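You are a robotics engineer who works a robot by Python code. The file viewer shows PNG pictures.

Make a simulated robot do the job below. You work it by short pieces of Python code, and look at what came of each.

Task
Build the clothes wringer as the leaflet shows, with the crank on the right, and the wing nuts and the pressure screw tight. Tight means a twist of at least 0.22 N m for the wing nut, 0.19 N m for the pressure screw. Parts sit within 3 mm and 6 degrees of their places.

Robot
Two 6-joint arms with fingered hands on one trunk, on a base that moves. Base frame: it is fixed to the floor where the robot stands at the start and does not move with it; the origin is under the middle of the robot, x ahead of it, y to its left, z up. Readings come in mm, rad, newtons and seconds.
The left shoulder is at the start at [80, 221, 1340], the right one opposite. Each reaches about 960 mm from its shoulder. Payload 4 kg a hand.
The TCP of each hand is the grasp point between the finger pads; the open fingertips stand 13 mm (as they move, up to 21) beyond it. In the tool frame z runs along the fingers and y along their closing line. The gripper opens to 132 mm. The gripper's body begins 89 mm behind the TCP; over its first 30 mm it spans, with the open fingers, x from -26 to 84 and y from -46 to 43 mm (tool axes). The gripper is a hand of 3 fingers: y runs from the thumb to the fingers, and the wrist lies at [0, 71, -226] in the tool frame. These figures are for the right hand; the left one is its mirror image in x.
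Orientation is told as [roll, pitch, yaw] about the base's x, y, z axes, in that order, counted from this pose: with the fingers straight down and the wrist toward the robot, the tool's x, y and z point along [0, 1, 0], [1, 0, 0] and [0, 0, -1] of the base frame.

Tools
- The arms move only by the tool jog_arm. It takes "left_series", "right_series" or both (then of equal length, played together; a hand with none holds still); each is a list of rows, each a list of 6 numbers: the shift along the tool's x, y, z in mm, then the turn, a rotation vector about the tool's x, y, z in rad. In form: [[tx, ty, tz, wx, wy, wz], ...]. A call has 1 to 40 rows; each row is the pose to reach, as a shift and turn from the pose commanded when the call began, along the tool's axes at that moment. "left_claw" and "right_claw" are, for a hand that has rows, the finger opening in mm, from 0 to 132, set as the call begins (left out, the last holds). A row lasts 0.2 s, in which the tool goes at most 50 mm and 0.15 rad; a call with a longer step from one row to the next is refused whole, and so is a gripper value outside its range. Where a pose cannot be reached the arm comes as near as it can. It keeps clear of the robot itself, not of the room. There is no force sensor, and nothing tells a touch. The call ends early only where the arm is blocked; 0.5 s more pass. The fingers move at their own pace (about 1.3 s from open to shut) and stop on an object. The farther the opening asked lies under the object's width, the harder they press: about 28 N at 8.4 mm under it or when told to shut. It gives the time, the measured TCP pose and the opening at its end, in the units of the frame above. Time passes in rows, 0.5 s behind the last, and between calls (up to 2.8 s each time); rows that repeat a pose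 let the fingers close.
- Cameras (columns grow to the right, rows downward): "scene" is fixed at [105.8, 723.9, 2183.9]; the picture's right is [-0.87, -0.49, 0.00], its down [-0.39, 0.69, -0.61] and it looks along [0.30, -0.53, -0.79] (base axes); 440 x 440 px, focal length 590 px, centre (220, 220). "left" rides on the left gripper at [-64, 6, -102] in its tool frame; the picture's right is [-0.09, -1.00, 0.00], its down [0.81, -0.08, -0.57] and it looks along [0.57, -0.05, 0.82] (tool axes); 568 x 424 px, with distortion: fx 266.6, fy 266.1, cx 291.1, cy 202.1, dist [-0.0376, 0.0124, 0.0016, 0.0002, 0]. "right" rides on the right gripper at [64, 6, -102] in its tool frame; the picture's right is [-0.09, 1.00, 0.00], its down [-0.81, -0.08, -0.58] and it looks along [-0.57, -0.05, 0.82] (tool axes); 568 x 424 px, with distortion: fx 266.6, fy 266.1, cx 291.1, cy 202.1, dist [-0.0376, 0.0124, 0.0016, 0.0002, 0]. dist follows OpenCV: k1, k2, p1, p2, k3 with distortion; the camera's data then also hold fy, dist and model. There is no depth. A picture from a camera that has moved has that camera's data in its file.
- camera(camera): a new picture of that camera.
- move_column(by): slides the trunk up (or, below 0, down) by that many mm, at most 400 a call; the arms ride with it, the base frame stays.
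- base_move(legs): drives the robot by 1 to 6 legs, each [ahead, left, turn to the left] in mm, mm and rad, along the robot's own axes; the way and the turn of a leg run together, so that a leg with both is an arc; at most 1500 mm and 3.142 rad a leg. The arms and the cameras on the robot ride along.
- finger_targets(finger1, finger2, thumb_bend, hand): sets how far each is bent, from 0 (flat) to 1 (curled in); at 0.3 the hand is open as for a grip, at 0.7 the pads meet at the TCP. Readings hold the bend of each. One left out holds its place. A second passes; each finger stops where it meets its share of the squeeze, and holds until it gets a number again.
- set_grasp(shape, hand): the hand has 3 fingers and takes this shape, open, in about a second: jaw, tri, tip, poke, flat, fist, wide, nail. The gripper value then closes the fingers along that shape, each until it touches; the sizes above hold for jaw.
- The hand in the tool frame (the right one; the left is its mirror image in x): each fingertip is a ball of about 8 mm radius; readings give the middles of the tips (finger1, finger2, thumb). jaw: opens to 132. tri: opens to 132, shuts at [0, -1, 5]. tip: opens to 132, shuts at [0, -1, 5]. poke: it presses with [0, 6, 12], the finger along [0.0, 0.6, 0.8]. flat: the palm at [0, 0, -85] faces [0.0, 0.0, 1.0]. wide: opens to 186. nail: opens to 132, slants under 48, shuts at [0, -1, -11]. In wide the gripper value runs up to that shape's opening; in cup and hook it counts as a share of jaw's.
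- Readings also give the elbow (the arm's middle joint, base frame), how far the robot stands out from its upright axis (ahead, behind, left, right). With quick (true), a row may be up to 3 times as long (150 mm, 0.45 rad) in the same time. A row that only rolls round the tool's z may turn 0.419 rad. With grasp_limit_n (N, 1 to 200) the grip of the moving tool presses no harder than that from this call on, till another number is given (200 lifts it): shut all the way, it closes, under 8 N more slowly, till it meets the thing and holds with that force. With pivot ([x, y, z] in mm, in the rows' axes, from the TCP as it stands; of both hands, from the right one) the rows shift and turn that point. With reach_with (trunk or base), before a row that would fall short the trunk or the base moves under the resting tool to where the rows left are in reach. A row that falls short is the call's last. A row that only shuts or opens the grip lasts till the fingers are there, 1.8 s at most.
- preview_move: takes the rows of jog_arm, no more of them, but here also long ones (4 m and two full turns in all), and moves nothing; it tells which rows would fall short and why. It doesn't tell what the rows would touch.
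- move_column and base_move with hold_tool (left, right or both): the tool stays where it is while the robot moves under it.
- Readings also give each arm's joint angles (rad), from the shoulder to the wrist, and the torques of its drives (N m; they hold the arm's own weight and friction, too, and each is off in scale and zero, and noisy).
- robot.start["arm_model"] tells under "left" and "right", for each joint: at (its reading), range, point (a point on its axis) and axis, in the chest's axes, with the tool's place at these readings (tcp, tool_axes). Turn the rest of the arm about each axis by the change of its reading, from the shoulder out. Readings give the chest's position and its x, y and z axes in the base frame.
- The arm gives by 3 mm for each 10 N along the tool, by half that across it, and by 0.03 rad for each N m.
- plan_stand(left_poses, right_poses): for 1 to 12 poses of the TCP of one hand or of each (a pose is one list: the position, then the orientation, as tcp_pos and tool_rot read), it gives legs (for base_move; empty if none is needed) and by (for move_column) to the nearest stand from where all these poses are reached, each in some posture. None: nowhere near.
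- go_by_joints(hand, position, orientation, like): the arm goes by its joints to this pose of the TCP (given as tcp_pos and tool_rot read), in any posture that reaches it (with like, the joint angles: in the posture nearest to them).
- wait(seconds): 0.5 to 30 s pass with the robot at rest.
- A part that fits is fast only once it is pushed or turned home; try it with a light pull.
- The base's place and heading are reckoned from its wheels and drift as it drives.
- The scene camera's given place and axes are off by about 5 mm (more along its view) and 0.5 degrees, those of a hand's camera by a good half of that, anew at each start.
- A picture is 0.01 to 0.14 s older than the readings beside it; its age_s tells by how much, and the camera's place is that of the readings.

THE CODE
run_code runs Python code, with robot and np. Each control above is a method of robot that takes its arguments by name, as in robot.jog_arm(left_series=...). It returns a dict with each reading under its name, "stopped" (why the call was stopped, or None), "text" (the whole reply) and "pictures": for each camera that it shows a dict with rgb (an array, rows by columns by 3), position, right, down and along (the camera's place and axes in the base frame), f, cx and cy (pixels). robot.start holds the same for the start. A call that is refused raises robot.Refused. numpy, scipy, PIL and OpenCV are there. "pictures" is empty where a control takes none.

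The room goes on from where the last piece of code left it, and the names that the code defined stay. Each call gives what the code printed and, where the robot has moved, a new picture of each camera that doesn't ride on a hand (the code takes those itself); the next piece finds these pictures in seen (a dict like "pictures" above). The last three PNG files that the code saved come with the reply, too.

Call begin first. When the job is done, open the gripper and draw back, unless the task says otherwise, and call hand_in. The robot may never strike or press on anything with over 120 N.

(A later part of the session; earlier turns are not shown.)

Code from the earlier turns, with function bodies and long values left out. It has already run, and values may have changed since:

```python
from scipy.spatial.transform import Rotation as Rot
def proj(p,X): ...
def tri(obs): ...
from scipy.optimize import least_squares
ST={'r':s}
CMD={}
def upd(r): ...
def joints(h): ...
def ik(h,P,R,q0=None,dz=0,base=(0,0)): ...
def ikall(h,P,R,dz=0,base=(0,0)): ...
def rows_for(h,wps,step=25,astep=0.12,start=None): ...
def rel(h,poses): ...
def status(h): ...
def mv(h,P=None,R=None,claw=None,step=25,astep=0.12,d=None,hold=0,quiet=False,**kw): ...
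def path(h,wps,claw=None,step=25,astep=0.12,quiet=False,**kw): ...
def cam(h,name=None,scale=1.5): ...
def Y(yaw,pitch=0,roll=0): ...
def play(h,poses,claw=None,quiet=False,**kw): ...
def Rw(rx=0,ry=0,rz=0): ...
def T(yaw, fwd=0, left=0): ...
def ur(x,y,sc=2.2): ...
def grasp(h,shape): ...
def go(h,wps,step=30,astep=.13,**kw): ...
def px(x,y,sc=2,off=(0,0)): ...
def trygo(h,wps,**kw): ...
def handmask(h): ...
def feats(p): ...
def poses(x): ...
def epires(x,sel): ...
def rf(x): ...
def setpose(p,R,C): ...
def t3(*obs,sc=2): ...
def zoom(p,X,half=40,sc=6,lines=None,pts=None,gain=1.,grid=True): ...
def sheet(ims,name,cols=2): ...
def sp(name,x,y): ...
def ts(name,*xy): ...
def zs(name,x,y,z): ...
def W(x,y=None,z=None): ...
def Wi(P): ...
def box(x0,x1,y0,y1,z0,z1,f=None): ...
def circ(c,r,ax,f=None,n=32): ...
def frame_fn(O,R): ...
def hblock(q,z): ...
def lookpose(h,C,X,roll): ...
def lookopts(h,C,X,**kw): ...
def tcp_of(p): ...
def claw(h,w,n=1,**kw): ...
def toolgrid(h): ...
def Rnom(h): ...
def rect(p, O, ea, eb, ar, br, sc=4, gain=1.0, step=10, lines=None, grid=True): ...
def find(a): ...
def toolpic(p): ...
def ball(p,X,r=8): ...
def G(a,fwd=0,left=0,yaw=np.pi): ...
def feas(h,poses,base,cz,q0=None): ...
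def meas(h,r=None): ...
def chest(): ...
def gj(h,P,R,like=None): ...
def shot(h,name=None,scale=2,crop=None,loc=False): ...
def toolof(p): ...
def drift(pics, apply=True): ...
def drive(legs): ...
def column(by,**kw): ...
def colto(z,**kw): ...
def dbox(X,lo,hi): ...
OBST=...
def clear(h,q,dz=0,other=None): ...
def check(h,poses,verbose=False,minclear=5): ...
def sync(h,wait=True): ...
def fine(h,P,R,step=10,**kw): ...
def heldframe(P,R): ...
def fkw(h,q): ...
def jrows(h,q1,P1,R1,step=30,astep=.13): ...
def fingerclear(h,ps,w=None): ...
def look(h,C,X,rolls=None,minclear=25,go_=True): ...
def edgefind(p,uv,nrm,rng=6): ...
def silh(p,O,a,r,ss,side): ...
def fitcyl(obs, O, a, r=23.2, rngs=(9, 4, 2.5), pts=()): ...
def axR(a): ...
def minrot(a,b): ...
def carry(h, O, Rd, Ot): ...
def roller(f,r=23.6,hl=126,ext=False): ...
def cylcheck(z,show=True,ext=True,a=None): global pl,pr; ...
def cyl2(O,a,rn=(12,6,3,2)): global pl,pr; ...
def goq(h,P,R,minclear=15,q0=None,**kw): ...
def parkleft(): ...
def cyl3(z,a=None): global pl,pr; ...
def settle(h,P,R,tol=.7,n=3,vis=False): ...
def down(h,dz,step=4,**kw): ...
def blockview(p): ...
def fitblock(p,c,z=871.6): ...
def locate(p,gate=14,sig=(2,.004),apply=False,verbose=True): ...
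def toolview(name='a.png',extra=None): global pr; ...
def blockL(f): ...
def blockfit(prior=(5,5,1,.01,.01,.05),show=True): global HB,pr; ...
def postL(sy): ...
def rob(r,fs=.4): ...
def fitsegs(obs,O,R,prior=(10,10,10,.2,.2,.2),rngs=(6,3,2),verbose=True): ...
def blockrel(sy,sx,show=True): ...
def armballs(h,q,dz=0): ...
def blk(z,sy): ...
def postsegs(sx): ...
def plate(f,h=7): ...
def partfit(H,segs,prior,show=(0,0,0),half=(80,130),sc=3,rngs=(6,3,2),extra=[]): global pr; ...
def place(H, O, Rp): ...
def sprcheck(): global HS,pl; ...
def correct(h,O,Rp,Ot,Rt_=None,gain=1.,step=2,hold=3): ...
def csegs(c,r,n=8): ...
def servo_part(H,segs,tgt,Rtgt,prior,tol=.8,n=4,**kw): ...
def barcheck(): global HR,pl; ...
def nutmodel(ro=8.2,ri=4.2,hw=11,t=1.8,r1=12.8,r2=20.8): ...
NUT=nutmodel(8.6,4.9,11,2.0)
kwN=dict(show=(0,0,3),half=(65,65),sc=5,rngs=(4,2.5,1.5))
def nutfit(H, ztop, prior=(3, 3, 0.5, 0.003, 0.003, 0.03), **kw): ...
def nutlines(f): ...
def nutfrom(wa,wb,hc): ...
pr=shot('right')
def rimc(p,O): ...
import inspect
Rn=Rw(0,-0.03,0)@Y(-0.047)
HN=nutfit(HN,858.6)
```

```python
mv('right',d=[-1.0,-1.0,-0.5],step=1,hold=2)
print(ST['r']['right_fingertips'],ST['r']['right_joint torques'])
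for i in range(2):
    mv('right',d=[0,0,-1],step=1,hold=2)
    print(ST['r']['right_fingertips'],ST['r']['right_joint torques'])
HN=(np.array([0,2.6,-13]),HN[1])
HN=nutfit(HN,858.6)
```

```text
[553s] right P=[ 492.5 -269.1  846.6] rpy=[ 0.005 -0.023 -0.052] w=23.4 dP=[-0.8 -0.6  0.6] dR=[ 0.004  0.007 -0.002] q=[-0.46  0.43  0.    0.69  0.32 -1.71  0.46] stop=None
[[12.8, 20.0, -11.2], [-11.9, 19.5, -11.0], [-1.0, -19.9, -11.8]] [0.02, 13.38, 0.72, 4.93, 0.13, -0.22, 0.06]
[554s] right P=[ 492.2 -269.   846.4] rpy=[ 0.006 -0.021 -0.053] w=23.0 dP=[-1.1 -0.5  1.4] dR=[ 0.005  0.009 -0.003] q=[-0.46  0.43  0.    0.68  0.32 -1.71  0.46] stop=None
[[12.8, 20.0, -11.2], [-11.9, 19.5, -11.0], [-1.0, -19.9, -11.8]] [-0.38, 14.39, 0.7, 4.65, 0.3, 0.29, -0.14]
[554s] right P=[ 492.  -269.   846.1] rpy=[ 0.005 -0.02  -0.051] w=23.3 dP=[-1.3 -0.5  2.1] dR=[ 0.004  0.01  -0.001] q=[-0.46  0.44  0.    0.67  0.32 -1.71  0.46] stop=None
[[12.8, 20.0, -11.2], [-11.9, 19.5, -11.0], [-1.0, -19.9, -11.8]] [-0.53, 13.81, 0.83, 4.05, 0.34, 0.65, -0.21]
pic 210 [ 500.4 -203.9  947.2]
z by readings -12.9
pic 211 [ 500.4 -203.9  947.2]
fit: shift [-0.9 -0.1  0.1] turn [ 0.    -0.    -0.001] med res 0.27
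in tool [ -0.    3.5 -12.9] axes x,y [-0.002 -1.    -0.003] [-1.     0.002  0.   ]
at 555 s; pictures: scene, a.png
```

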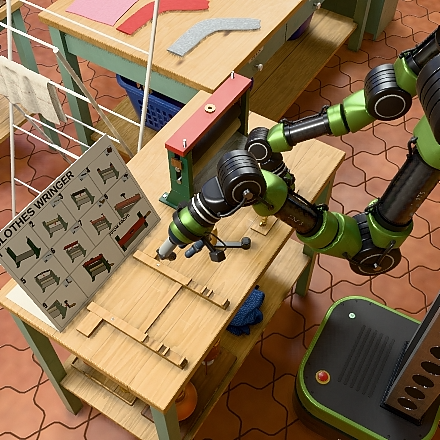

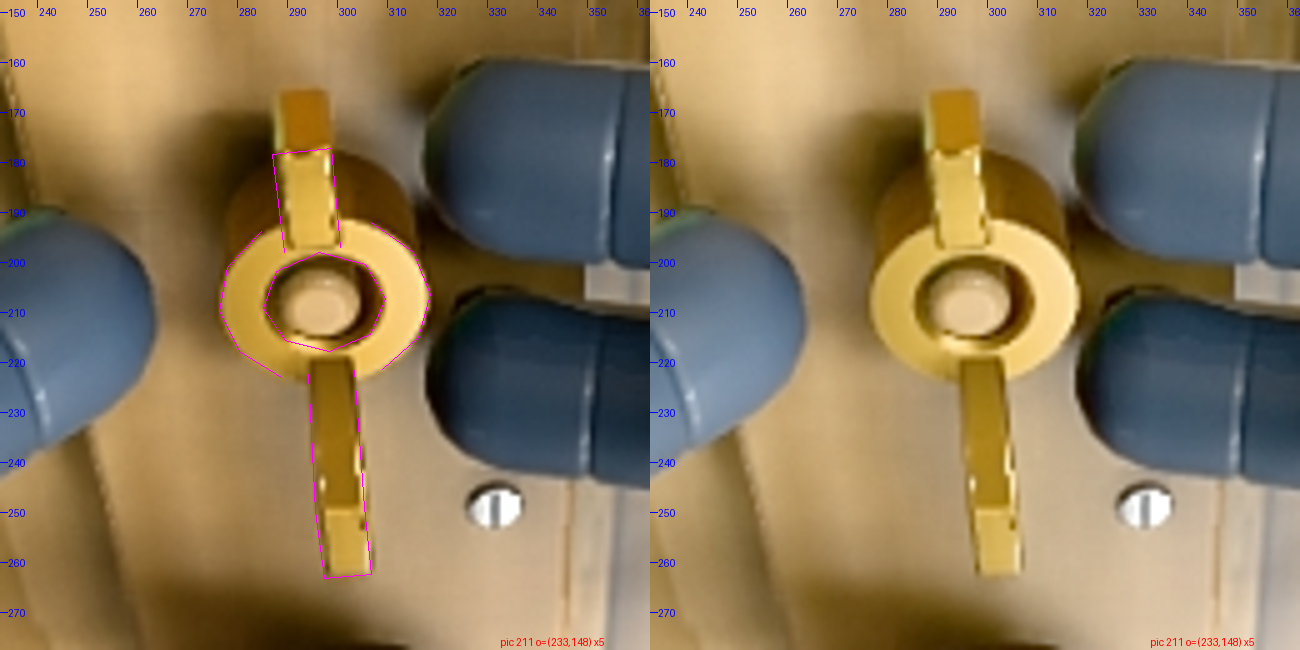

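```python
mv('right',d=[0.3,0,0.8],step=1,hold=1)
print(ST['r']['right_fingertips'],ST['r']['right_joint torques'])
claw('right',0,2,grasp_limit_n=5)
status('right');print(ST['r']['right_joint torques'])
HN=nutfit(HN,858.6)
```

```text
[555s] right P=[ 492.8 -269.1  846.7] rpy=[ 0.005 -0.02  -0.051] w=23.3 dP=[-0.8 -0.6  1.9] dR=[ 0.004  0.01  -0.001] q=[-0.46  0.44  0.    0.68  0.32 -1.71  0.46] stop=None
[[12.8, 20.0, -11.2], [-11.9, 19.5, -11.0], [0.3, -20.4, -11.8]] [-0.03, 12.8, 0.77, 4.5, 0.1, 0.44, -0.03]
claw 0 -> 9.6 [[11.6, 12.9, -10.9], [-11.6, 11.2, -10.8], [0.5, -12.2, -13.5]] [0.72, 0.73, 0.54]
[556s] right P=[ 493.1 -269.3  844.8] rpy=[ 0.005 -0.025 -0.051] w=9.6 dP=[-0.5 -0.8 -0. ] dR=[ 0.004  0.005 -0.001] q=[-0.46  0.43  0.    0.68  0.32 -1.71  0.46] stop=None
[-0.24, 13.87, 0.92, 5.15, 0.14, 0.09, 0.0]
pic 212 [ 500.2 -204.7  947.5]
z by readings -13.4
pic 213 [ 500.2 -204.7  947.5]
fit: shift [ 0.3 -0.  -0.2] turn [ 0.    -0.001 -0.033] med res 0.32
in tool [  0.3   3.2 -13.1] axes x,y [ 0.031 -1.    -0.004] [-1.    -0.031 -0.   ]
at 556 s; pictures: scene, a.png
```

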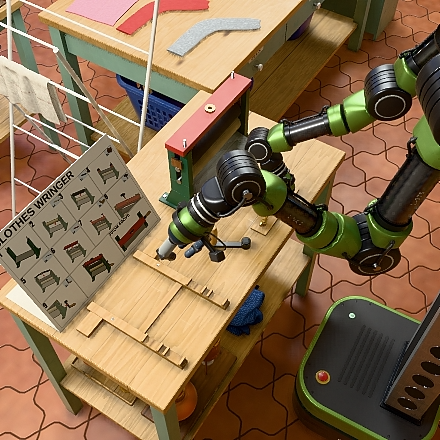

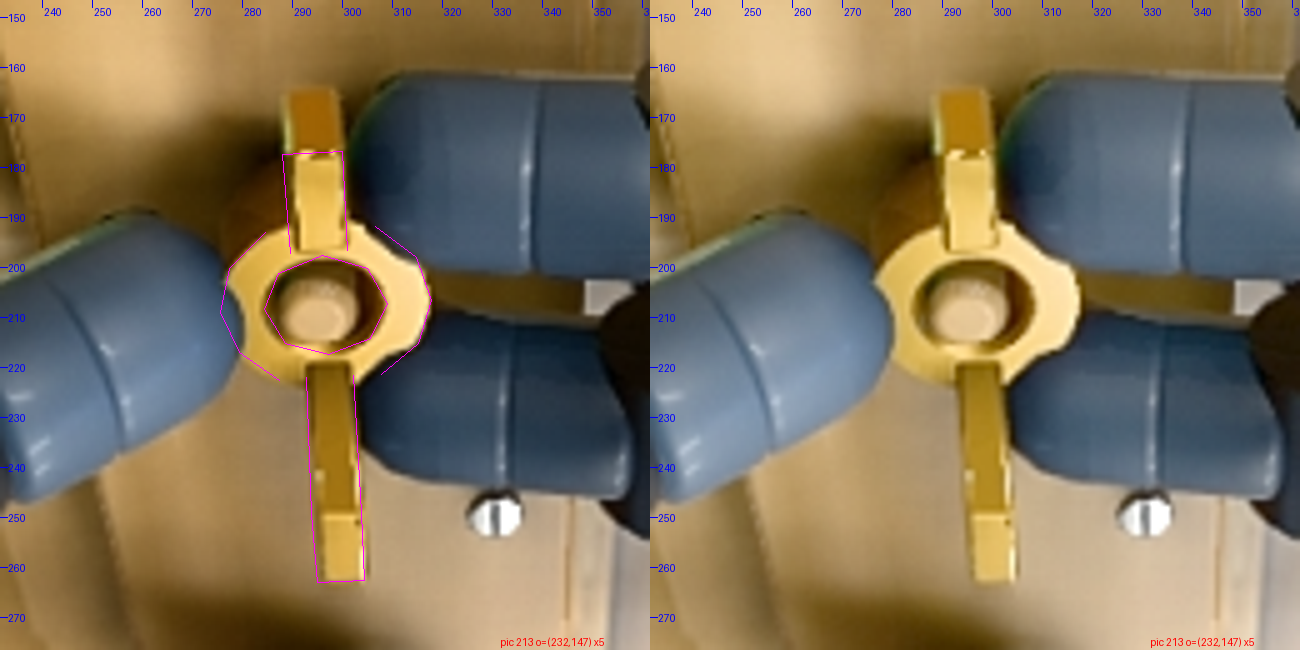

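```python
mv('right',d=[0,0,3.5],step=1.8,hold=1)
print(ST['r']['right_fingertips'],ST['r']['right_joint torques'])
HN=partfit(HN,NUT,(1,1,1,.1,.1,.1),**kwN)
```

```text
[557s] right P=[ 492.8 -269.2  848.1] rpy=[ 0.005 -0.026 -0.051] w=9.3 dP=[-0.8 -0.7 -0.2] dR=[ 0.004  0.004 -0.001] q=[-0.46  0.42  0.    0.7   0.32 -1.72  0.46] stop=None
[[11.6, 12.9, -10.9], [-11.6, 11.2, -10.8], [0.5, -12.2, -13.5]] [0.14, 14.75, 0.75, 5.52, 0.38, -0.47, -0.06]
pic 214 [ 500.4 -205.1  949.7]
fit: shift [ 0.  -0.  -0.2] turn [ 0.003 -0.03  -0.011] med res 0.22
in tool [  0.4   3.1 -13. ] axes x,y [ 0.042 -0.999 -0.034] [-0.999 -0.042 -0.003]
at 557 s; pictures: scene, a.png
```

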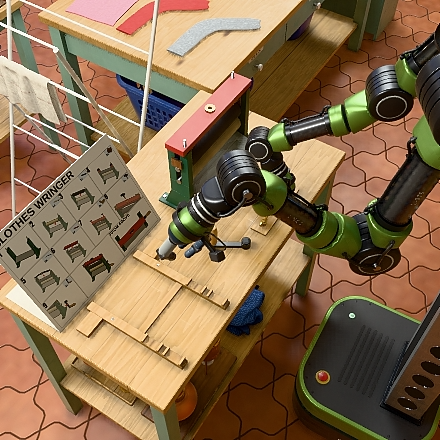

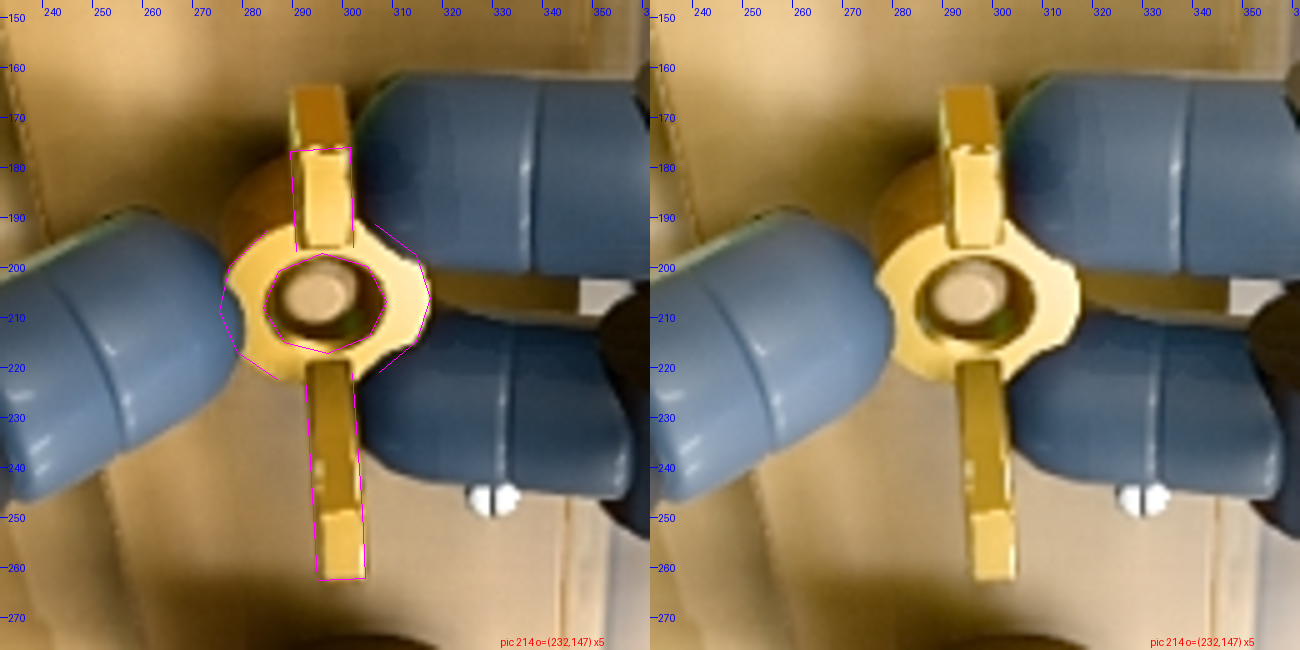

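```python
mv('right',d=[-0.2,0,4],step=2,hold=0)
print(ST['r']['right_fingertips'],ST['r']['right_joint torques'])
HN=partfit(HN,NUT,(1,1,1,.1,.1,.1),**kwN)
```

```text
[558s] right P=[ 492.4 -269.   850.5] rpy=[ 0.005 -0.026 -0.051] w=9.2 dP=[-1.  -0.5 -1.8] dR=[ 0.004  0.004 -0.001] q=[-0.46  0.41  0.    0.74  0.32 -1.74  0.47] stop=None
[[11.6, 12.9, -10.9], [-11.6, 11.2, -10.8], [0.5, -12.2, -13.5]] [-0.88, 15.03, 0.88, 6.04, 0.66, -0.31, -0.07]
pic 215 [ 501.1 -204.4  954.2]
fit: shift [ 0.1 -0.1  0. ] turn [-0.002 -0.011 -0.   ] med res 0.32
in tool [  0.4   3.  -13. ] axes x,y [ 0.043 -0.998 -0.045] [-0.999 -0.043 -0.001]
at 558 s; pictures: scene, a.png
```

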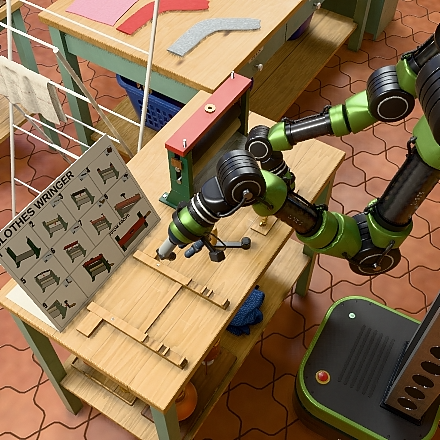

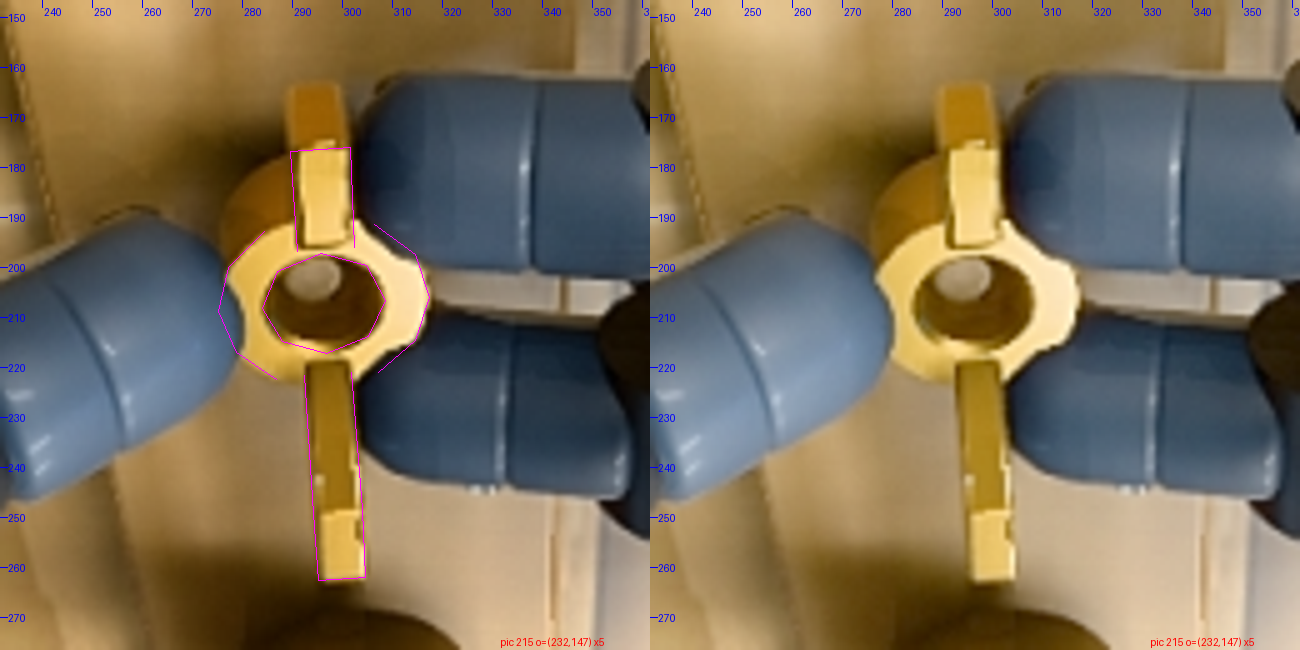

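```python
mv('right',d=[-0.5,0,4],step=2,hold=0)
mv('right',d=[0,0,14],step=3.5,hold=1)
print(ST['r']['right_fingertips'],ST['r']['right_joint torques'])
HN=partfit(HN,NUT,(1,1,1,.1,.1,.1),**kwN)
```

```text
[559s] right P=[ 491.8 -270.4  854.8] rpy=[ 0.005 -0.025 -0.051] w=8.6 dP=[-1.1 -1.9 -1.5] dR=[ 0.004  0.005 -0.001] q=[-0.46  0.4   0.    0.76  0.32 -1.75  0.48] stop=None
[560s] right P=[ 492.8 -270.4  869.8] rpy=[ 0.005 -0.026 -0.051] w=8.2 dP=[-0.1 -1.9 -0.5] dR=[ 0.004  0.004 -0.001] q=[-0.46  0.37  0.    0.86  0.33 -1.82  0.5 ] stop=None
[[11.6, 12.9, -10.9], [-11.4, 10.6, -10.3], [-0.5, -13.4, -11.2]] [-0.3, 13.87, 0.82, 5.98, 0.43, -0.46, 0.02]
pic 216 [ 500.  -205.9  970.6]
fit: shift [-0.1 -0.2 -0.4] turn [-0.013  0.004 -0.012] med res 0.29
in tool [  0.6   3.1 -12.6] axes x,y [ 0.055 -0.998 -0.04 ] [-0.998 -0.055  0.012]
at 560 s; pictures: scene, a.png
```

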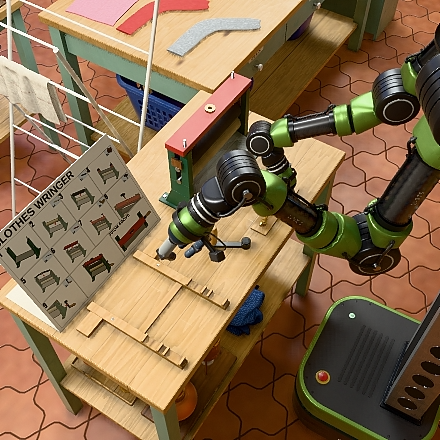

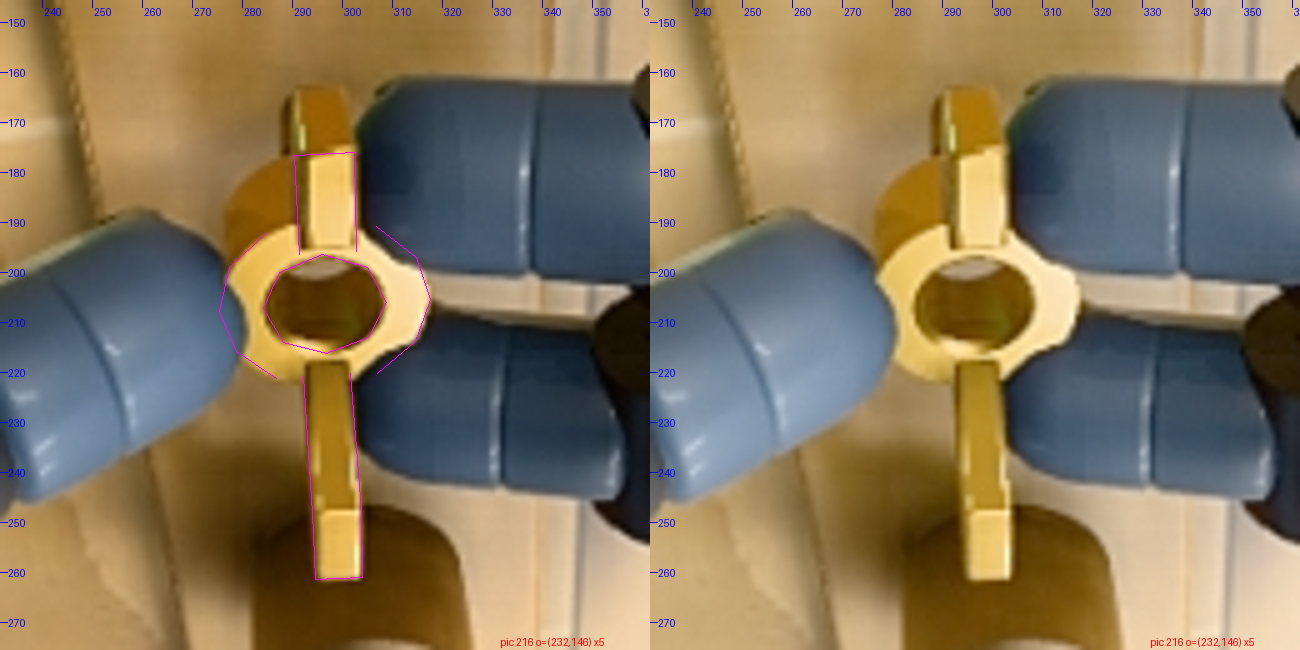

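```python
SR=np.array([729.2,-437.0,1127.7]); SL=np.array([705.4,-144.9,1127.6])
print(OBST)
```

```text
{'table': ([-300, -320, -900], [250, 680, 0]), 'sideL': ([-32, 134, 0], [32, 156, 288]), 'sideR': ([-32, -156, 0], [32, -134, 288]), 'mid': ([-70, -140, 0], [32, 140, 100]), 'rack': ([-275, 255, 0], [0, 610, 25]), 'small': ([-245, -80, 0], [-205, 105, 70]), 'roll': ([-25, -190, 104], [25, 160, 202]), 'bar': ([-29, -166, 240], [29, 166, 277]), 'crank': ([-240, 140, 0], [-130, 225, 85])}
at 560 s; pictures: none, as the robot has not moved
```

```python
def chain(h,wps,cz=None,base=(0,0),q=None,n=8):
    q=joints(h) if q is None else q; cz=chest()[0][2] if cz is None else cz; out=[]
    for P,R in wps:
        q,e,m=ik(h,P,R,q,dz=cz-chest()[0][2],base=base); out.append((e<2e-3,round(m,2),q.round(2)))
    return out
wps=[(np.array([540,-240,922.]),Y(a)) for a in np.arange(0,2.7,.3)]
wps+=[(np.array([540,-240,922.])*(1-t)+np.array([560,-300,1160.])*t,Y(2.6)) for t in (.25,.5,.75,1)]
wps+=[(SR+[0,0,35],Y(2.6))]
wps+=[(SR+[0,0,-3],Y(a)) for a in (2.8,2.9,3.0,3.05,2.8,2.4,2.0,1.6,1.3,1.1,1.0,0.9)]
for w,o in zip(wps,chain('right',wps)): print(w[0].round(),round(np.arctan2(w[1][1,1],w[1][0,1]),2),o)
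```

```text
[ 540. -240.  922.] 0.0 (np.True_, np.float64(0.13), array([-0.47,  0.57,  0.  ,  0.69,  0.32, -1.88,  0.48]))
[ 540. -240.  922.] 0.3 (np.True_, np.float64(0.1), array([-0.51,  0.61,  0.  ,  0.61,  0.14, -1.91,  0.21]))
[ 540. -240.  922.] 0.6 (np.True_, np.float64(0.1), array([-0.55,  0.62,  0.  ,  0.6 , -0.03, -1.91, -0.05]))
[ 540. -240.  922.] 0.9 (np.True_, np.float64(0.11), array([-0.59,  0.6 ,  0.  ,  0.64, -0.21, -1.9 , -0.31]))
[ 540. -240.  922.] 1.2 (np.True_, np.float64(0.15), array([-0.62,  0.55,  0.  ,  0.72, -0.37, -1.86, -0.57]))
[ 540. -240.  922.] 1.5 (np.True_, np.float64(0.22), array([-0.65,  0.48,  0.  ,  0.83, -0.51, -1.79, -0.84]))
[ 540. -240.  922.] 1.8 (np.True_, np.float64(0.33), array([-0.67,  0.41,  0.  ,  0.94, -0.62, -1.68, -1.09]))
[ 540. -240.  922.] 2.1 (np.True_, np.float64(0.47), array([-0.69,  0.34,  0.  ,  1.05, -0.69, -1.54, -1.34]))
[ 540. -240.  922.] 2.4 (np.True_, np.float64(0.64), array([-0.69,  0.27,  0.  ,  1.15, -0.71, -1.37, -1.58]))
[ 540. -240.  922.] 2.7 (np.True_, np.float64(0.82), array([-0.67,  0.21,  0.  ,  1.24, -0.67, -1.19, -1.85]))
[ 545. -255.  982.] 2.6 (np.True_, np.float64(0.63), array([-0.65,  0.19,  0.  ,  1.44, -0.65, -1.38, -1.91]))
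[ 550. -270. 1041.] 2.6 (np.True_, np.float64(0.51), array([-0.61,  0.18,  0.  ,  1.63, -0.63, -1.5 , -2.04]))
[ 555. -285. 1100.] 2.6 (np.True_, np.float64(0.39), array([-0.58,  0.2 ,  0.  ,  1.77, -0.62, -1.62, -2.16]))
[ 560. -300. 1160.] 2.6 (np.True_, np.float64(0.27), array([-0.54,  0.25,  0.  ,  1.89, -0.61, -1.74, -2.29]))
[ 729. -437. 1163.] 2.6 (np.True_, np.float64(0.5), array([-0.16,  0.53,  0.  ,  1.46, -0.43, -1.44, -2.5 ]))
[ 729. -437. 1125.] 2.8 (np.True_, np.float64(0.34), array([-0.14,  0.48,  0.  ,  1.43, -0.32, -1.29, -2.67]))
[ 729. -437. 1125.] 2.9 (np.True_, np.float64(0.23), array([-0.13,  0.48,  0.  ,  1.44, -0.25, -1.26, -2.77]))
[ 729. -437. 1125.] 3.0 (np.True_, np.float64(0.12), array([-0.12,  0.47,  0.  ,  1.45, -0.18, -1.24, -2.88]))
[ 729. -437. 1125.] 3.05 (np.True_, np.float64(0.06), array([-0.11,  0.47,  0.  ,  1.45, -0.14, -1.24, -2.94]))
[ 729. -437. 1125.] 2.8 (np.True_, np.float64(0.34), array([-0.14,  0.48,  0.  ,  1.43, -0.32, -1.29, -2.67]))
[ 729. -437. 1125.] 2.4 (np.True_, np.float64(0.57), array([-0.18,  0.53,  0.  ,  1.34, -0.54, -1.43, -2.27]))
[ 729. -437. 1125.] 2.0 (np.True_, np.float64(0.38), array([-0.2 ,  0.61,  0.  ,  1.21, -0.68, -1.62, -1.91]))
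[ 729. -437. 1125.] 1.6 (np.True_, np.float64(0.18), array([-0.2 ,  0.7 ,  0.  ,  1.05, -0.71, -1.82, -1.56]))
[ 729. -437. 1125.] 1.3 (np.True_, np.float64(0.05), array([-0.19,  0.78,  0.  ,  0.91, -0.67, -1.96, -1.28]))
[ 729. -437. 1125.] 1.1 (np.False_, np.float64(0.0), array([-0.18,  0.86,  0.  ,  0.76, -0.6 , -2.01, -1.08]))
[ 729. -437. 1125.] 1.0 (np.False_, np.float64(0.0), array([-0.17,  0.93,  0.  ,  0.6 , -0.55, -2.01, -0.96]))
[ 729. -437. 1125.] 0.9 (np.False_, np.float64(0.0), array([-0.16,  1.  ,  0.  ,  0.46, -0.49, -2.01, -0.83]))
at 560 s; pictures: none, as the robot has not moved
```

```python
wps=[(CMD['right'][0]+[0,0,30],None),(np.array([530,-245,925.]),Y(0.0)),(np.array([540,-240,925.]),Y(1.3)),(np.array([540,-240,935.]),Y(2.5)),(np.array([560,-320,1165.]),Y(2.7)),(np.array([700,-425,1165.]),Y(2.9))]
P,R=place(HN,SR+[0,0,10+28],Y(2.92)@np.array([[0,-1,0],[-1,0,0],[0,0,-1.]]))
print(P,Rot.from_matrix(R@Y(2.92).T).as_rotvec())
wps.append((P,R))
go('right',wps,step=22,astep=.11)
print(ST['r']['right_fingertips'])
HN=partfit(HN,NUT,(1,1,1,.1,.1,.1),**kwN)
p=shot('right','b.png')
```

```text
[ 731.905 -436.671 1152.962] [0.021 0.036 0.055]
[572s] right P=[ 731.1 -439.7 1153.1] rpy=[-0.015 -0.04   2.971] w=8.1 dP=[-0.8 -3.1  0.1] dR=[ 0.001  0.    -0.001] q=[-0.1   0.51  0.    1.49 -0.16 -1.36 -2.88] stop=None
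[[11.6, 12.9, -10.9], [-11.4, 10.6, -10.3], [-0.5, -13.4, -11.2]]
pic 217 [ 716.2 -504.2 1253.5]
fit: shift [ 0.1  0.3 -0.1] turn [ 0.006  0.013 -0.013] med res 0.29
in tool [  0.3   3.  -12.5] axes x,y [ 0.068 -0.997 -0.027] [-0.998 -0.068  0.005]
pic 218 [ 716.2 -504.2 1253.5]
at 572 s; pictures: scene, a.png, b.png
```

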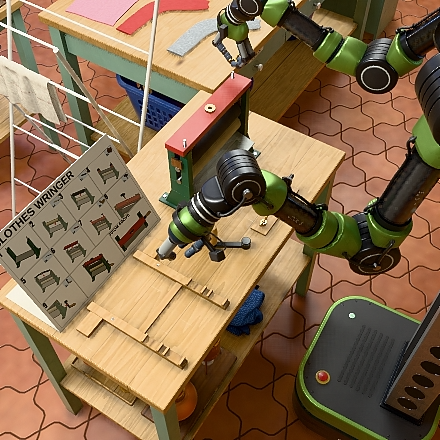

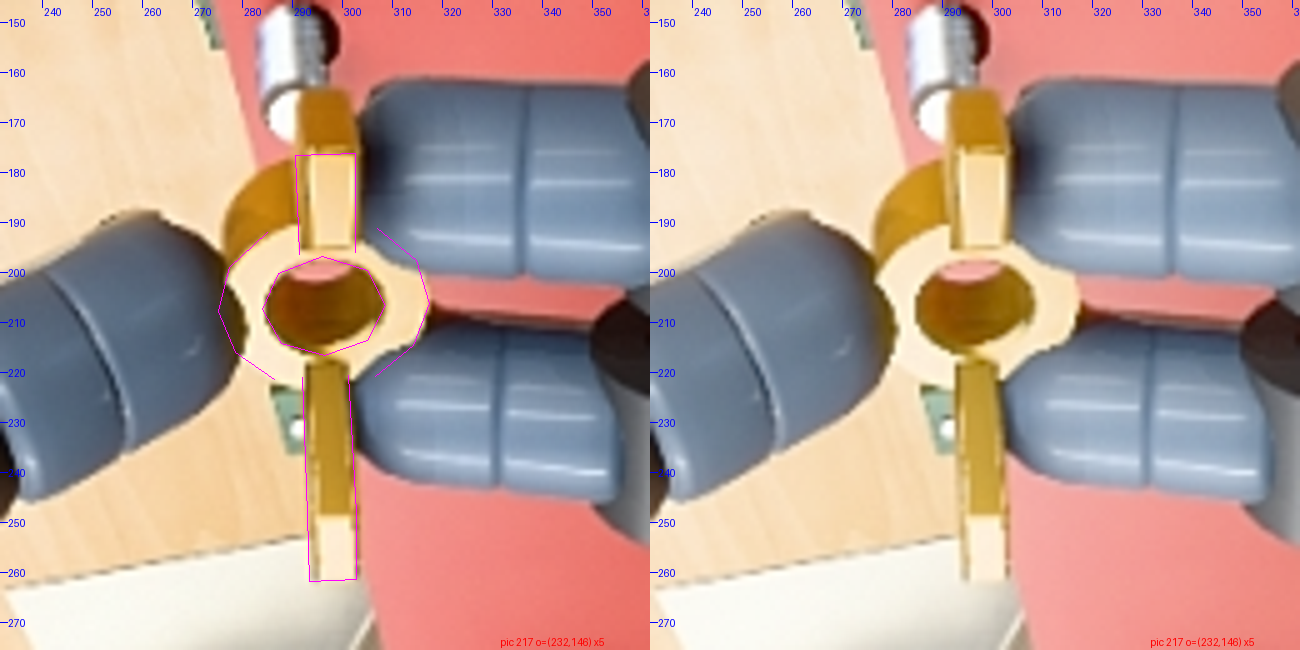

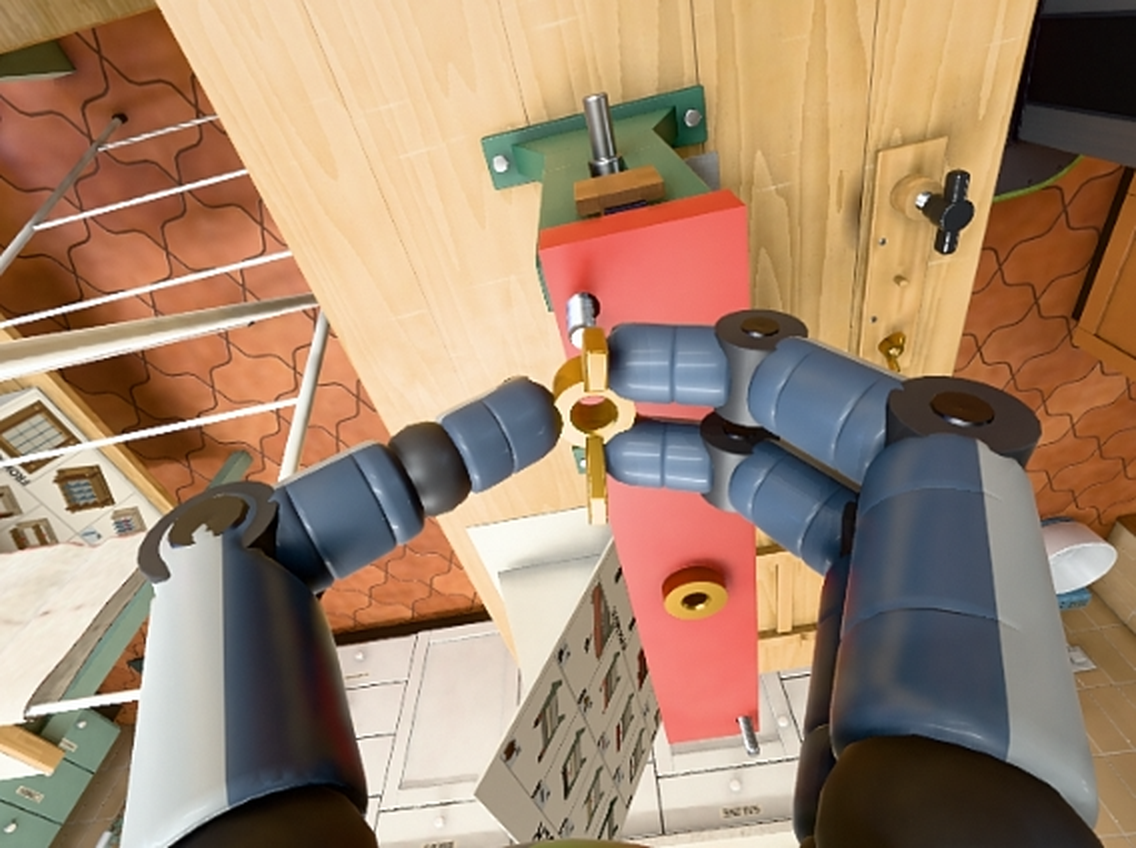

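```python
grasp('left','wide')
for C in ([560,-350,1135],[545,-330,1135],[530,-300,1135],[520,-270,1135],[520,-230,1135]):
    try:
        P,R=look('left',C,SR+[0,25,-10],minclear=30,go_=False); print(C,'ok',P.round(),ik('left',P,R)[0].round(2),clear('left',ik('left',P,R)[0]))
    except RuntimeError as e: print(C,e)
```

```text
wide 182.2 [[-12.0, 98.9, -9.6], [11.9, 98.9, -9.9], [0.3, -99.9, -11.9]]
[560, -350, 1135] no look pose
IK fail at 5 of 21 [ 545.   33. 1196.] [ 0.39  0.19  0.    2.07  0.01 -2.01 -1.92] 0.017
[545, -330, 1135] no look pose
look roll 1.31 [ 636. -364. 1127.] (38, 'roll')
[530, -300, 1135] ok [ 636. -364. 1127.] [-0.25  0.14  0.    1.42  0.89 -1.09 -1.02] (72, 'bar')
look roll 1.57 [ 620. -343. 1127.] (42, 'roll')
[520, -270, 1135] ok [ 620. -343. 1127.] [-0.21  0.11  0.    1.55  0.69 -1.2  -1.12] (77, 'bar')
look roll 1.83 [ 611. -314. 1127.] (37, 'roll')
[520, -230, 1135] ok [ 611. -314. 1127.] [-0.17  0.11  0.    1.64  0.55 -1.29 -1.33] (78, 'bar')
at 573 s; pictures: scene
```

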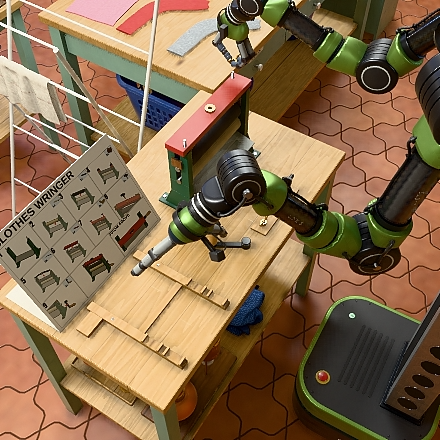

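```python
look('left',[520,-270,1135],SR+[0,25,-10],minclear=30)
status('left')
pl=shot('left','c.png',loc=True)
HN=partfit(HN,NUT,(1,1,1,.1,.1,.1),**kwN)
locate(pr,apply=True)
def studlines(S,r=4,h=19.7):
    return [circ(S,r),circ(S-[0,0,h],r),np.array([S+[0,0,25],S-[0,0,h]])]
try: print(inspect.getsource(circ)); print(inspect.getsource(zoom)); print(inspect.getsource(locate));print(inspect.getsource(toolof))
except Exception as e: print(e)
```

```text
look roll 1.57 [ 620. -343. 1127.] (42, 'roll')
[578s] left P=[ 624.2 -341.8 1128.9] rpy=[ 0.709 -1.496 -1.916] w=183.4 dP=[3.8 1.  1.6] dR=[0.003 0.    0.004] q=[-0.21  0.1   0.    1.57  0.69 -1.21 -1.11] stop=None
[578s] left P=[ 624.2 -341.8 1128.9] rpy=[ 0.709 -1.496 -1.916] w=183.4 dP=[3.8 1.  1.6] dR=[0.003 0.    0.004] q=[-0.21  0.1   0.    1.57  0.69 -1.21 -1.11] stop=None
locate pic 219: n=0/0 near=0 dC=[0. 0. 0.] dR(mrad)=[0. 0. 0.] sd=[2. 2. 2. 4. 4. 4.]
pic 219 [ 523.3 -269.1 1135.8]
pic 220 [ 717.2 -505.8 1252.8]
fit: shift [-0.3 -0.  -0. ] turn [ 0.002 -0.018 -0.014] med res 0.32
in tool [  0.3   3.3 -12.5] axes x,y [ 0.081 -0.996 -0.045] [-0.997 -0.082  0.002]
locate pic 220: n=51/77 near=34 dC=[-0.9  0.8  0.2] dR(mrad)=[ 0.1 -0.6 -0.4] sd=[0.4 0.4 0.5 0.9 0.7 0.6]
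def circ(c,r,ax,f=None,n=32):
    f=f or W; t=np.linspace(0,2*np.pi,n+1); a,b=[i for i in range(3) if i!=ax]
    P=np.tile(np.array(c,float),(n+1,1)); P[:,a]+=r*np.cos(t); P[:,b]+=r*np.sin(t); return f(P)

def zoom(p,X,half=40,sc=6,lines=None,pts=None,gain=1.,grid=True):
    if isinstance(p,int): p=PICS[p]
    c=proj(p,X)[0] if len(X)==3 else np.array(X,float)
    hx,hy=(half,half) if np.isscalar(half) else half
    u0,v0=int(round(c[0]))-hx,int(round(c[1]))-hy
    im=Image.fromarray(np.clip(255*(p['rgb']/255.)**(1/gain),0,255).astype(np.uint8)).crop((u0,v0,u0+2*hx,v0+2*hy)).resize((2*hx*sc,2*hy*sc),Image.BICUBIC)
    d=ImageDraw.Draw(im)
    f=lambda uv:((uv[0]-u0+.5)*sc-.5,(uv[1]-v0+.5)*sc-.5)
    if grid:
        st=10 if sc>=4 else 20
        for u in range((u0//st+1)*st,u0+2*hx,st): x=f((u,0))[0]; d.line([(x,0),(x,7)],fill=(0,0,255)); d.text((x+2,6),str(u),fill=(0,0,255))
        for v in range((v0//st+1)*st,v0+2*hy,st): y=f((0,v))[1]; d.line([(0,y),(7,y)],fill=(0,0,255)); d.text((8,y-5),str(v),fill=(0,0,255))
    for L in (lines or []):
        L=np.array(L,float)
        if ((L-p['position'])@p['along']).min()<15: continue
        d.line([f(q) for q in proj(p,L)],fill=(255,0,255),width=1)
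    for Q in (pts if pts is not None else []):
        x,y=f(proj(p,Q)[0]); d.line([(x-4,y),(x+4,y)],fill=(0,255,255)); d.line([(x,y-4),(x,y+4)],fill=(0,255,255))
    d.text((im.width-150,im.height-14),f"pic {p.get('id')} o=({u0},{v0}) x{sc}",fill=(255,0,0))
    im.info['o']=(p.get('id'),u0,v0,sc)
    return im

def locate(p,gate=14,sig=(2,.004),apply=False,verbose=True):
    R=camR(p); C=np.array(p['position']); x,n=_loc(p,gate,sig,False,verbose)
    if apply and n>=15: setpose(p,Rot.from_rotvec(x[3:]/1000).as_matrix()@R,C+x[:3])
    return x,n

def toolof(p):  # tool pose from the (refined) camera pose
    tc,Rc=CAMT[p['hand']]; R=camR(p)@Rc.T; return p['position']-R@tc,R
at 578 s; pictures: scene, c.png, a.png
```

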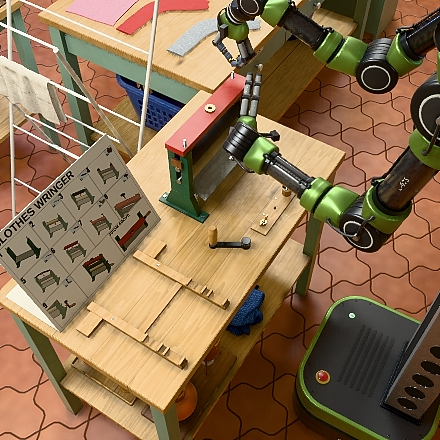

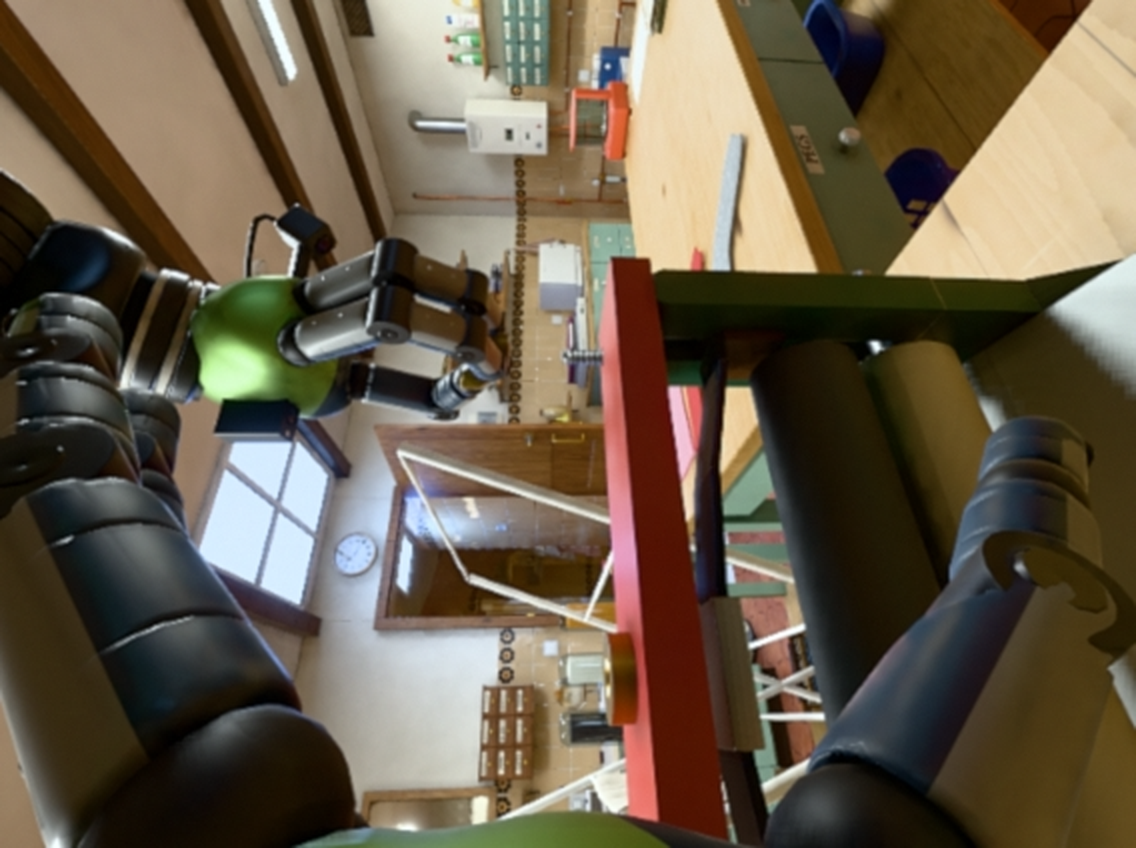

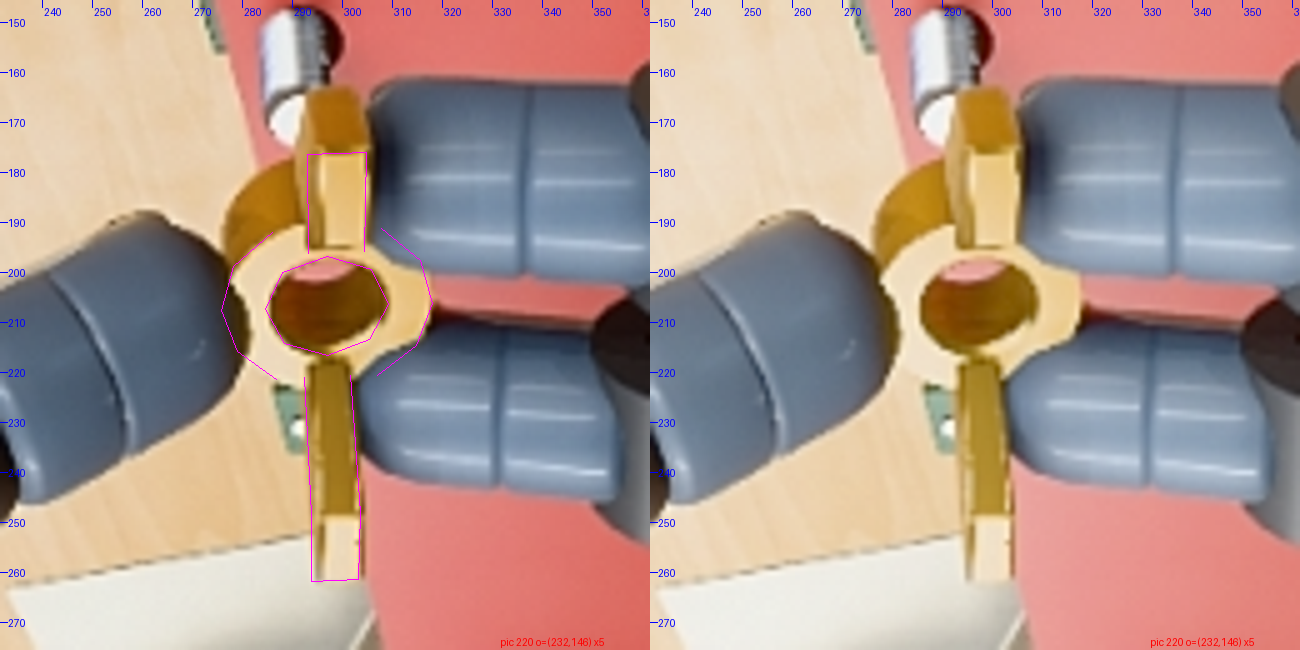

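```python
q=toolpic(pr)
sheet([zoom(q,(298,185),(32,40),10,gain=.7),zoom(q,(298,235),(32,40),10,gain=.7)],'a.png')
print(NUT); print(kwN)
```

```text
[(array([8.708, 0.   , 0.   ]), array([7.541, 4.354, 0.   ])), (array([7.541, 4.354, 0.   ]), array([4.354, 7.541, 0.   ])), (array([-4.354,  7.541,  0.   ]), array([-7.541,  4.354,  0.   ])), (array([-7.541,  4.354,  0.   ]), array([-8.708,  0.   ,  0.   ])), (array([-8.708,  0.   ,  0.   ]), array([-7.541, -4.354,  0.   ])), (array([-7.541, -4.354,  0.   ]), array([-4.354, -7.541,  0.   ])), (array([ 4.354, -7.541,  0.   ]), array([ 7.541, -4.354,  0.   ])), (array([ 7.541, -4.354,  0.   ]), array([ 8.708, -0.   ,  0.   ])), (array([5.076, 0.   , 0.   ]), array([3.59, 3.59, 0.  ])), (array([3.59, 3.59, 0.  ]), array([0.   , 5.076, 0.   ])), (array([0.   , 5.076, 0.   ]), array([-3.59,  3.59,  0.  ])), (array([-3.59,  3.59,  0.  ]), array([-5.076,  0.   ,  0.   ])), (array([-5.076,  0.   ,  0.   ]), array([-3.59, -3.59,  0.  ])), (array([-3.59, -3.59,  0.  ]), array([-0.   , -5.076,  0.   ])), (array([-0.   , -5.076,  0.   ]), array([ 3.59, -3.59,  0.  ])), (array([ 3.59, -3.59,  0.  ]), array([ 5.076, -0.   ,  0.   ])), ((-2.0, -12.8, 11), (-2.0, -20.8, 11)), ((2.0, -12.8, 11), (2.0, -20.8, 11)), ((-2.0, -20.8, 11), (2.0, -20.8, 11)), ((-2.0, 12.8, 11), (-2.0, 20.8, 11)), ((2.0, 12.8, 11), (2.0, 20.8, 11)), ((-2.0, 20.8, 11), (2.0, 20.8, 11)), ((-2.0, 7, 0.5), (-2.0, 12.8, 11)), ((2.0, 7, 0.5), (2.0, 12.8, 11))]
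{'show': (0, 0, 3), 'half': (65, 65), 'sc': 5, 'rngs': (4, 2.5, 1.5)}
at 578 s; pictures: a.png
```

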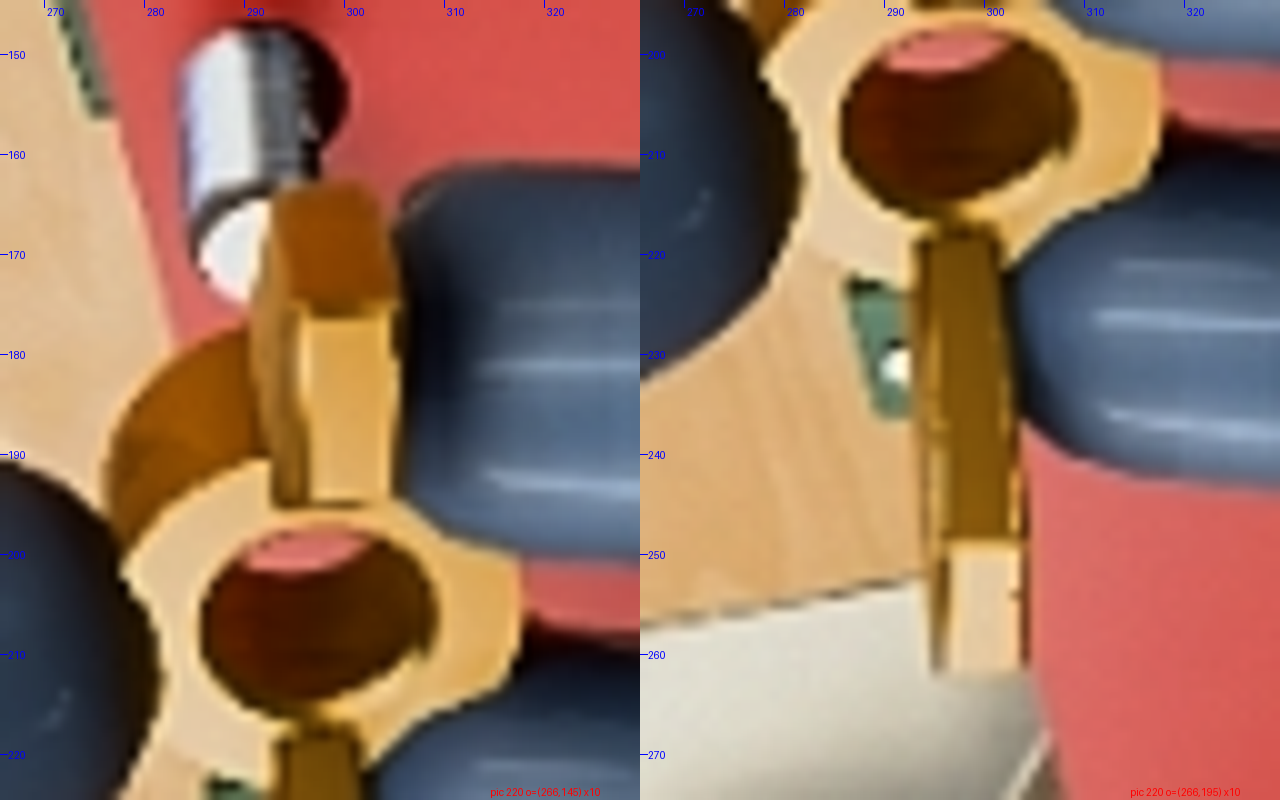

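```python
def ptfit(q,H,pairs,prior=(2,2,1,.3,.3,.3)):
    X=np.array([a for a,b in pairs],float); U=np.array([b for a,b in pairs],float)
    un=lambda x:(H[0]+x[:3],Rot.from_rotvec(x[3:]).as_matrix()@H[1])
    def f(x):
        O,R=un(x); return np.r_[((proj(q,O+X@R.T)-U)/.4).ravel(),x/np.array(prior)]
    o=least_squares(f,np.zeros(6)); O,R=un(o.x); print('res',(o.fun[:-6]*.4).round(1)); print('in tool',O.round(1),'axis',R[:,2].round(3),'wing',R[:,1].round(3)); return O,R
# nut y axis = -tool x ; nut x axis = -tool y
pairs=[((2,-20.8,11),(295.2,176.3)),((-2,-20.8,11),(305.3,176.0)),((2,-12.8,11),(296,194.8)),((-2,-12.8,11),(305.2,194.5)),
((2,12.8,11),(296,248.8)),((-2,12.8,11),(304,248.8)),((2,20.8,11),(296.2,261.7)),((-2,20.8,11),(304,261.3)),((0,0,0),(297.3,207)),((0,0,0),(297.3,207))]
HN=ptfit(q,HN,pairs)
hub=lambda z,r:circ((0,0,z),r,2,f=lambda P:P)
def nutall(): return [hub(0,8.65),hub(-10,8.65),hub(-10,4.15),hub(0,4.9)]+[np.array(s,float) for s in NUT[16:]]
Pt,Rt=toolof(pr); O=Pt+Rt@HN[0]; Rp=Rt@HN[1]
print('nut axis in map',Rp[:,2].round(3),'mouth - stud',(O-10*Rp[:,2]-SR).round(1))
fW=lambda P:P
sl=[circ(SR,4,2,f=fW),circ(SR-[0,0,19.7],4,2,f=fW)]
nl=[O+L@Rp.T for L in nutall()]
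sheet([zoom(pr,(297,195),(45,60),6,lines=sl+nl),zoom(pl,SR+[0,0,15],(45,60),6,lines=sl+nl,gain=1.4)],'a.png')
```

```text
res [-0.6 -0.4  1.  -0.7 -1.2  0.9  0.7  0.6 -0.7 -0.5  0.9 -1.1 -0.8  0.4  0.7  0.1  0.   0.4  0.   0.4]
in tool [ -0.7   3.4 -11.3] axis [ 0.018  0.086 -0.996] wing [-0.996 -0.08  -0.025]
nut axis in map [-0.052 -0.028  0.998] mouth - stud [-0.8 -1.3 26.1]
at 578 s; pictures: a.png
```

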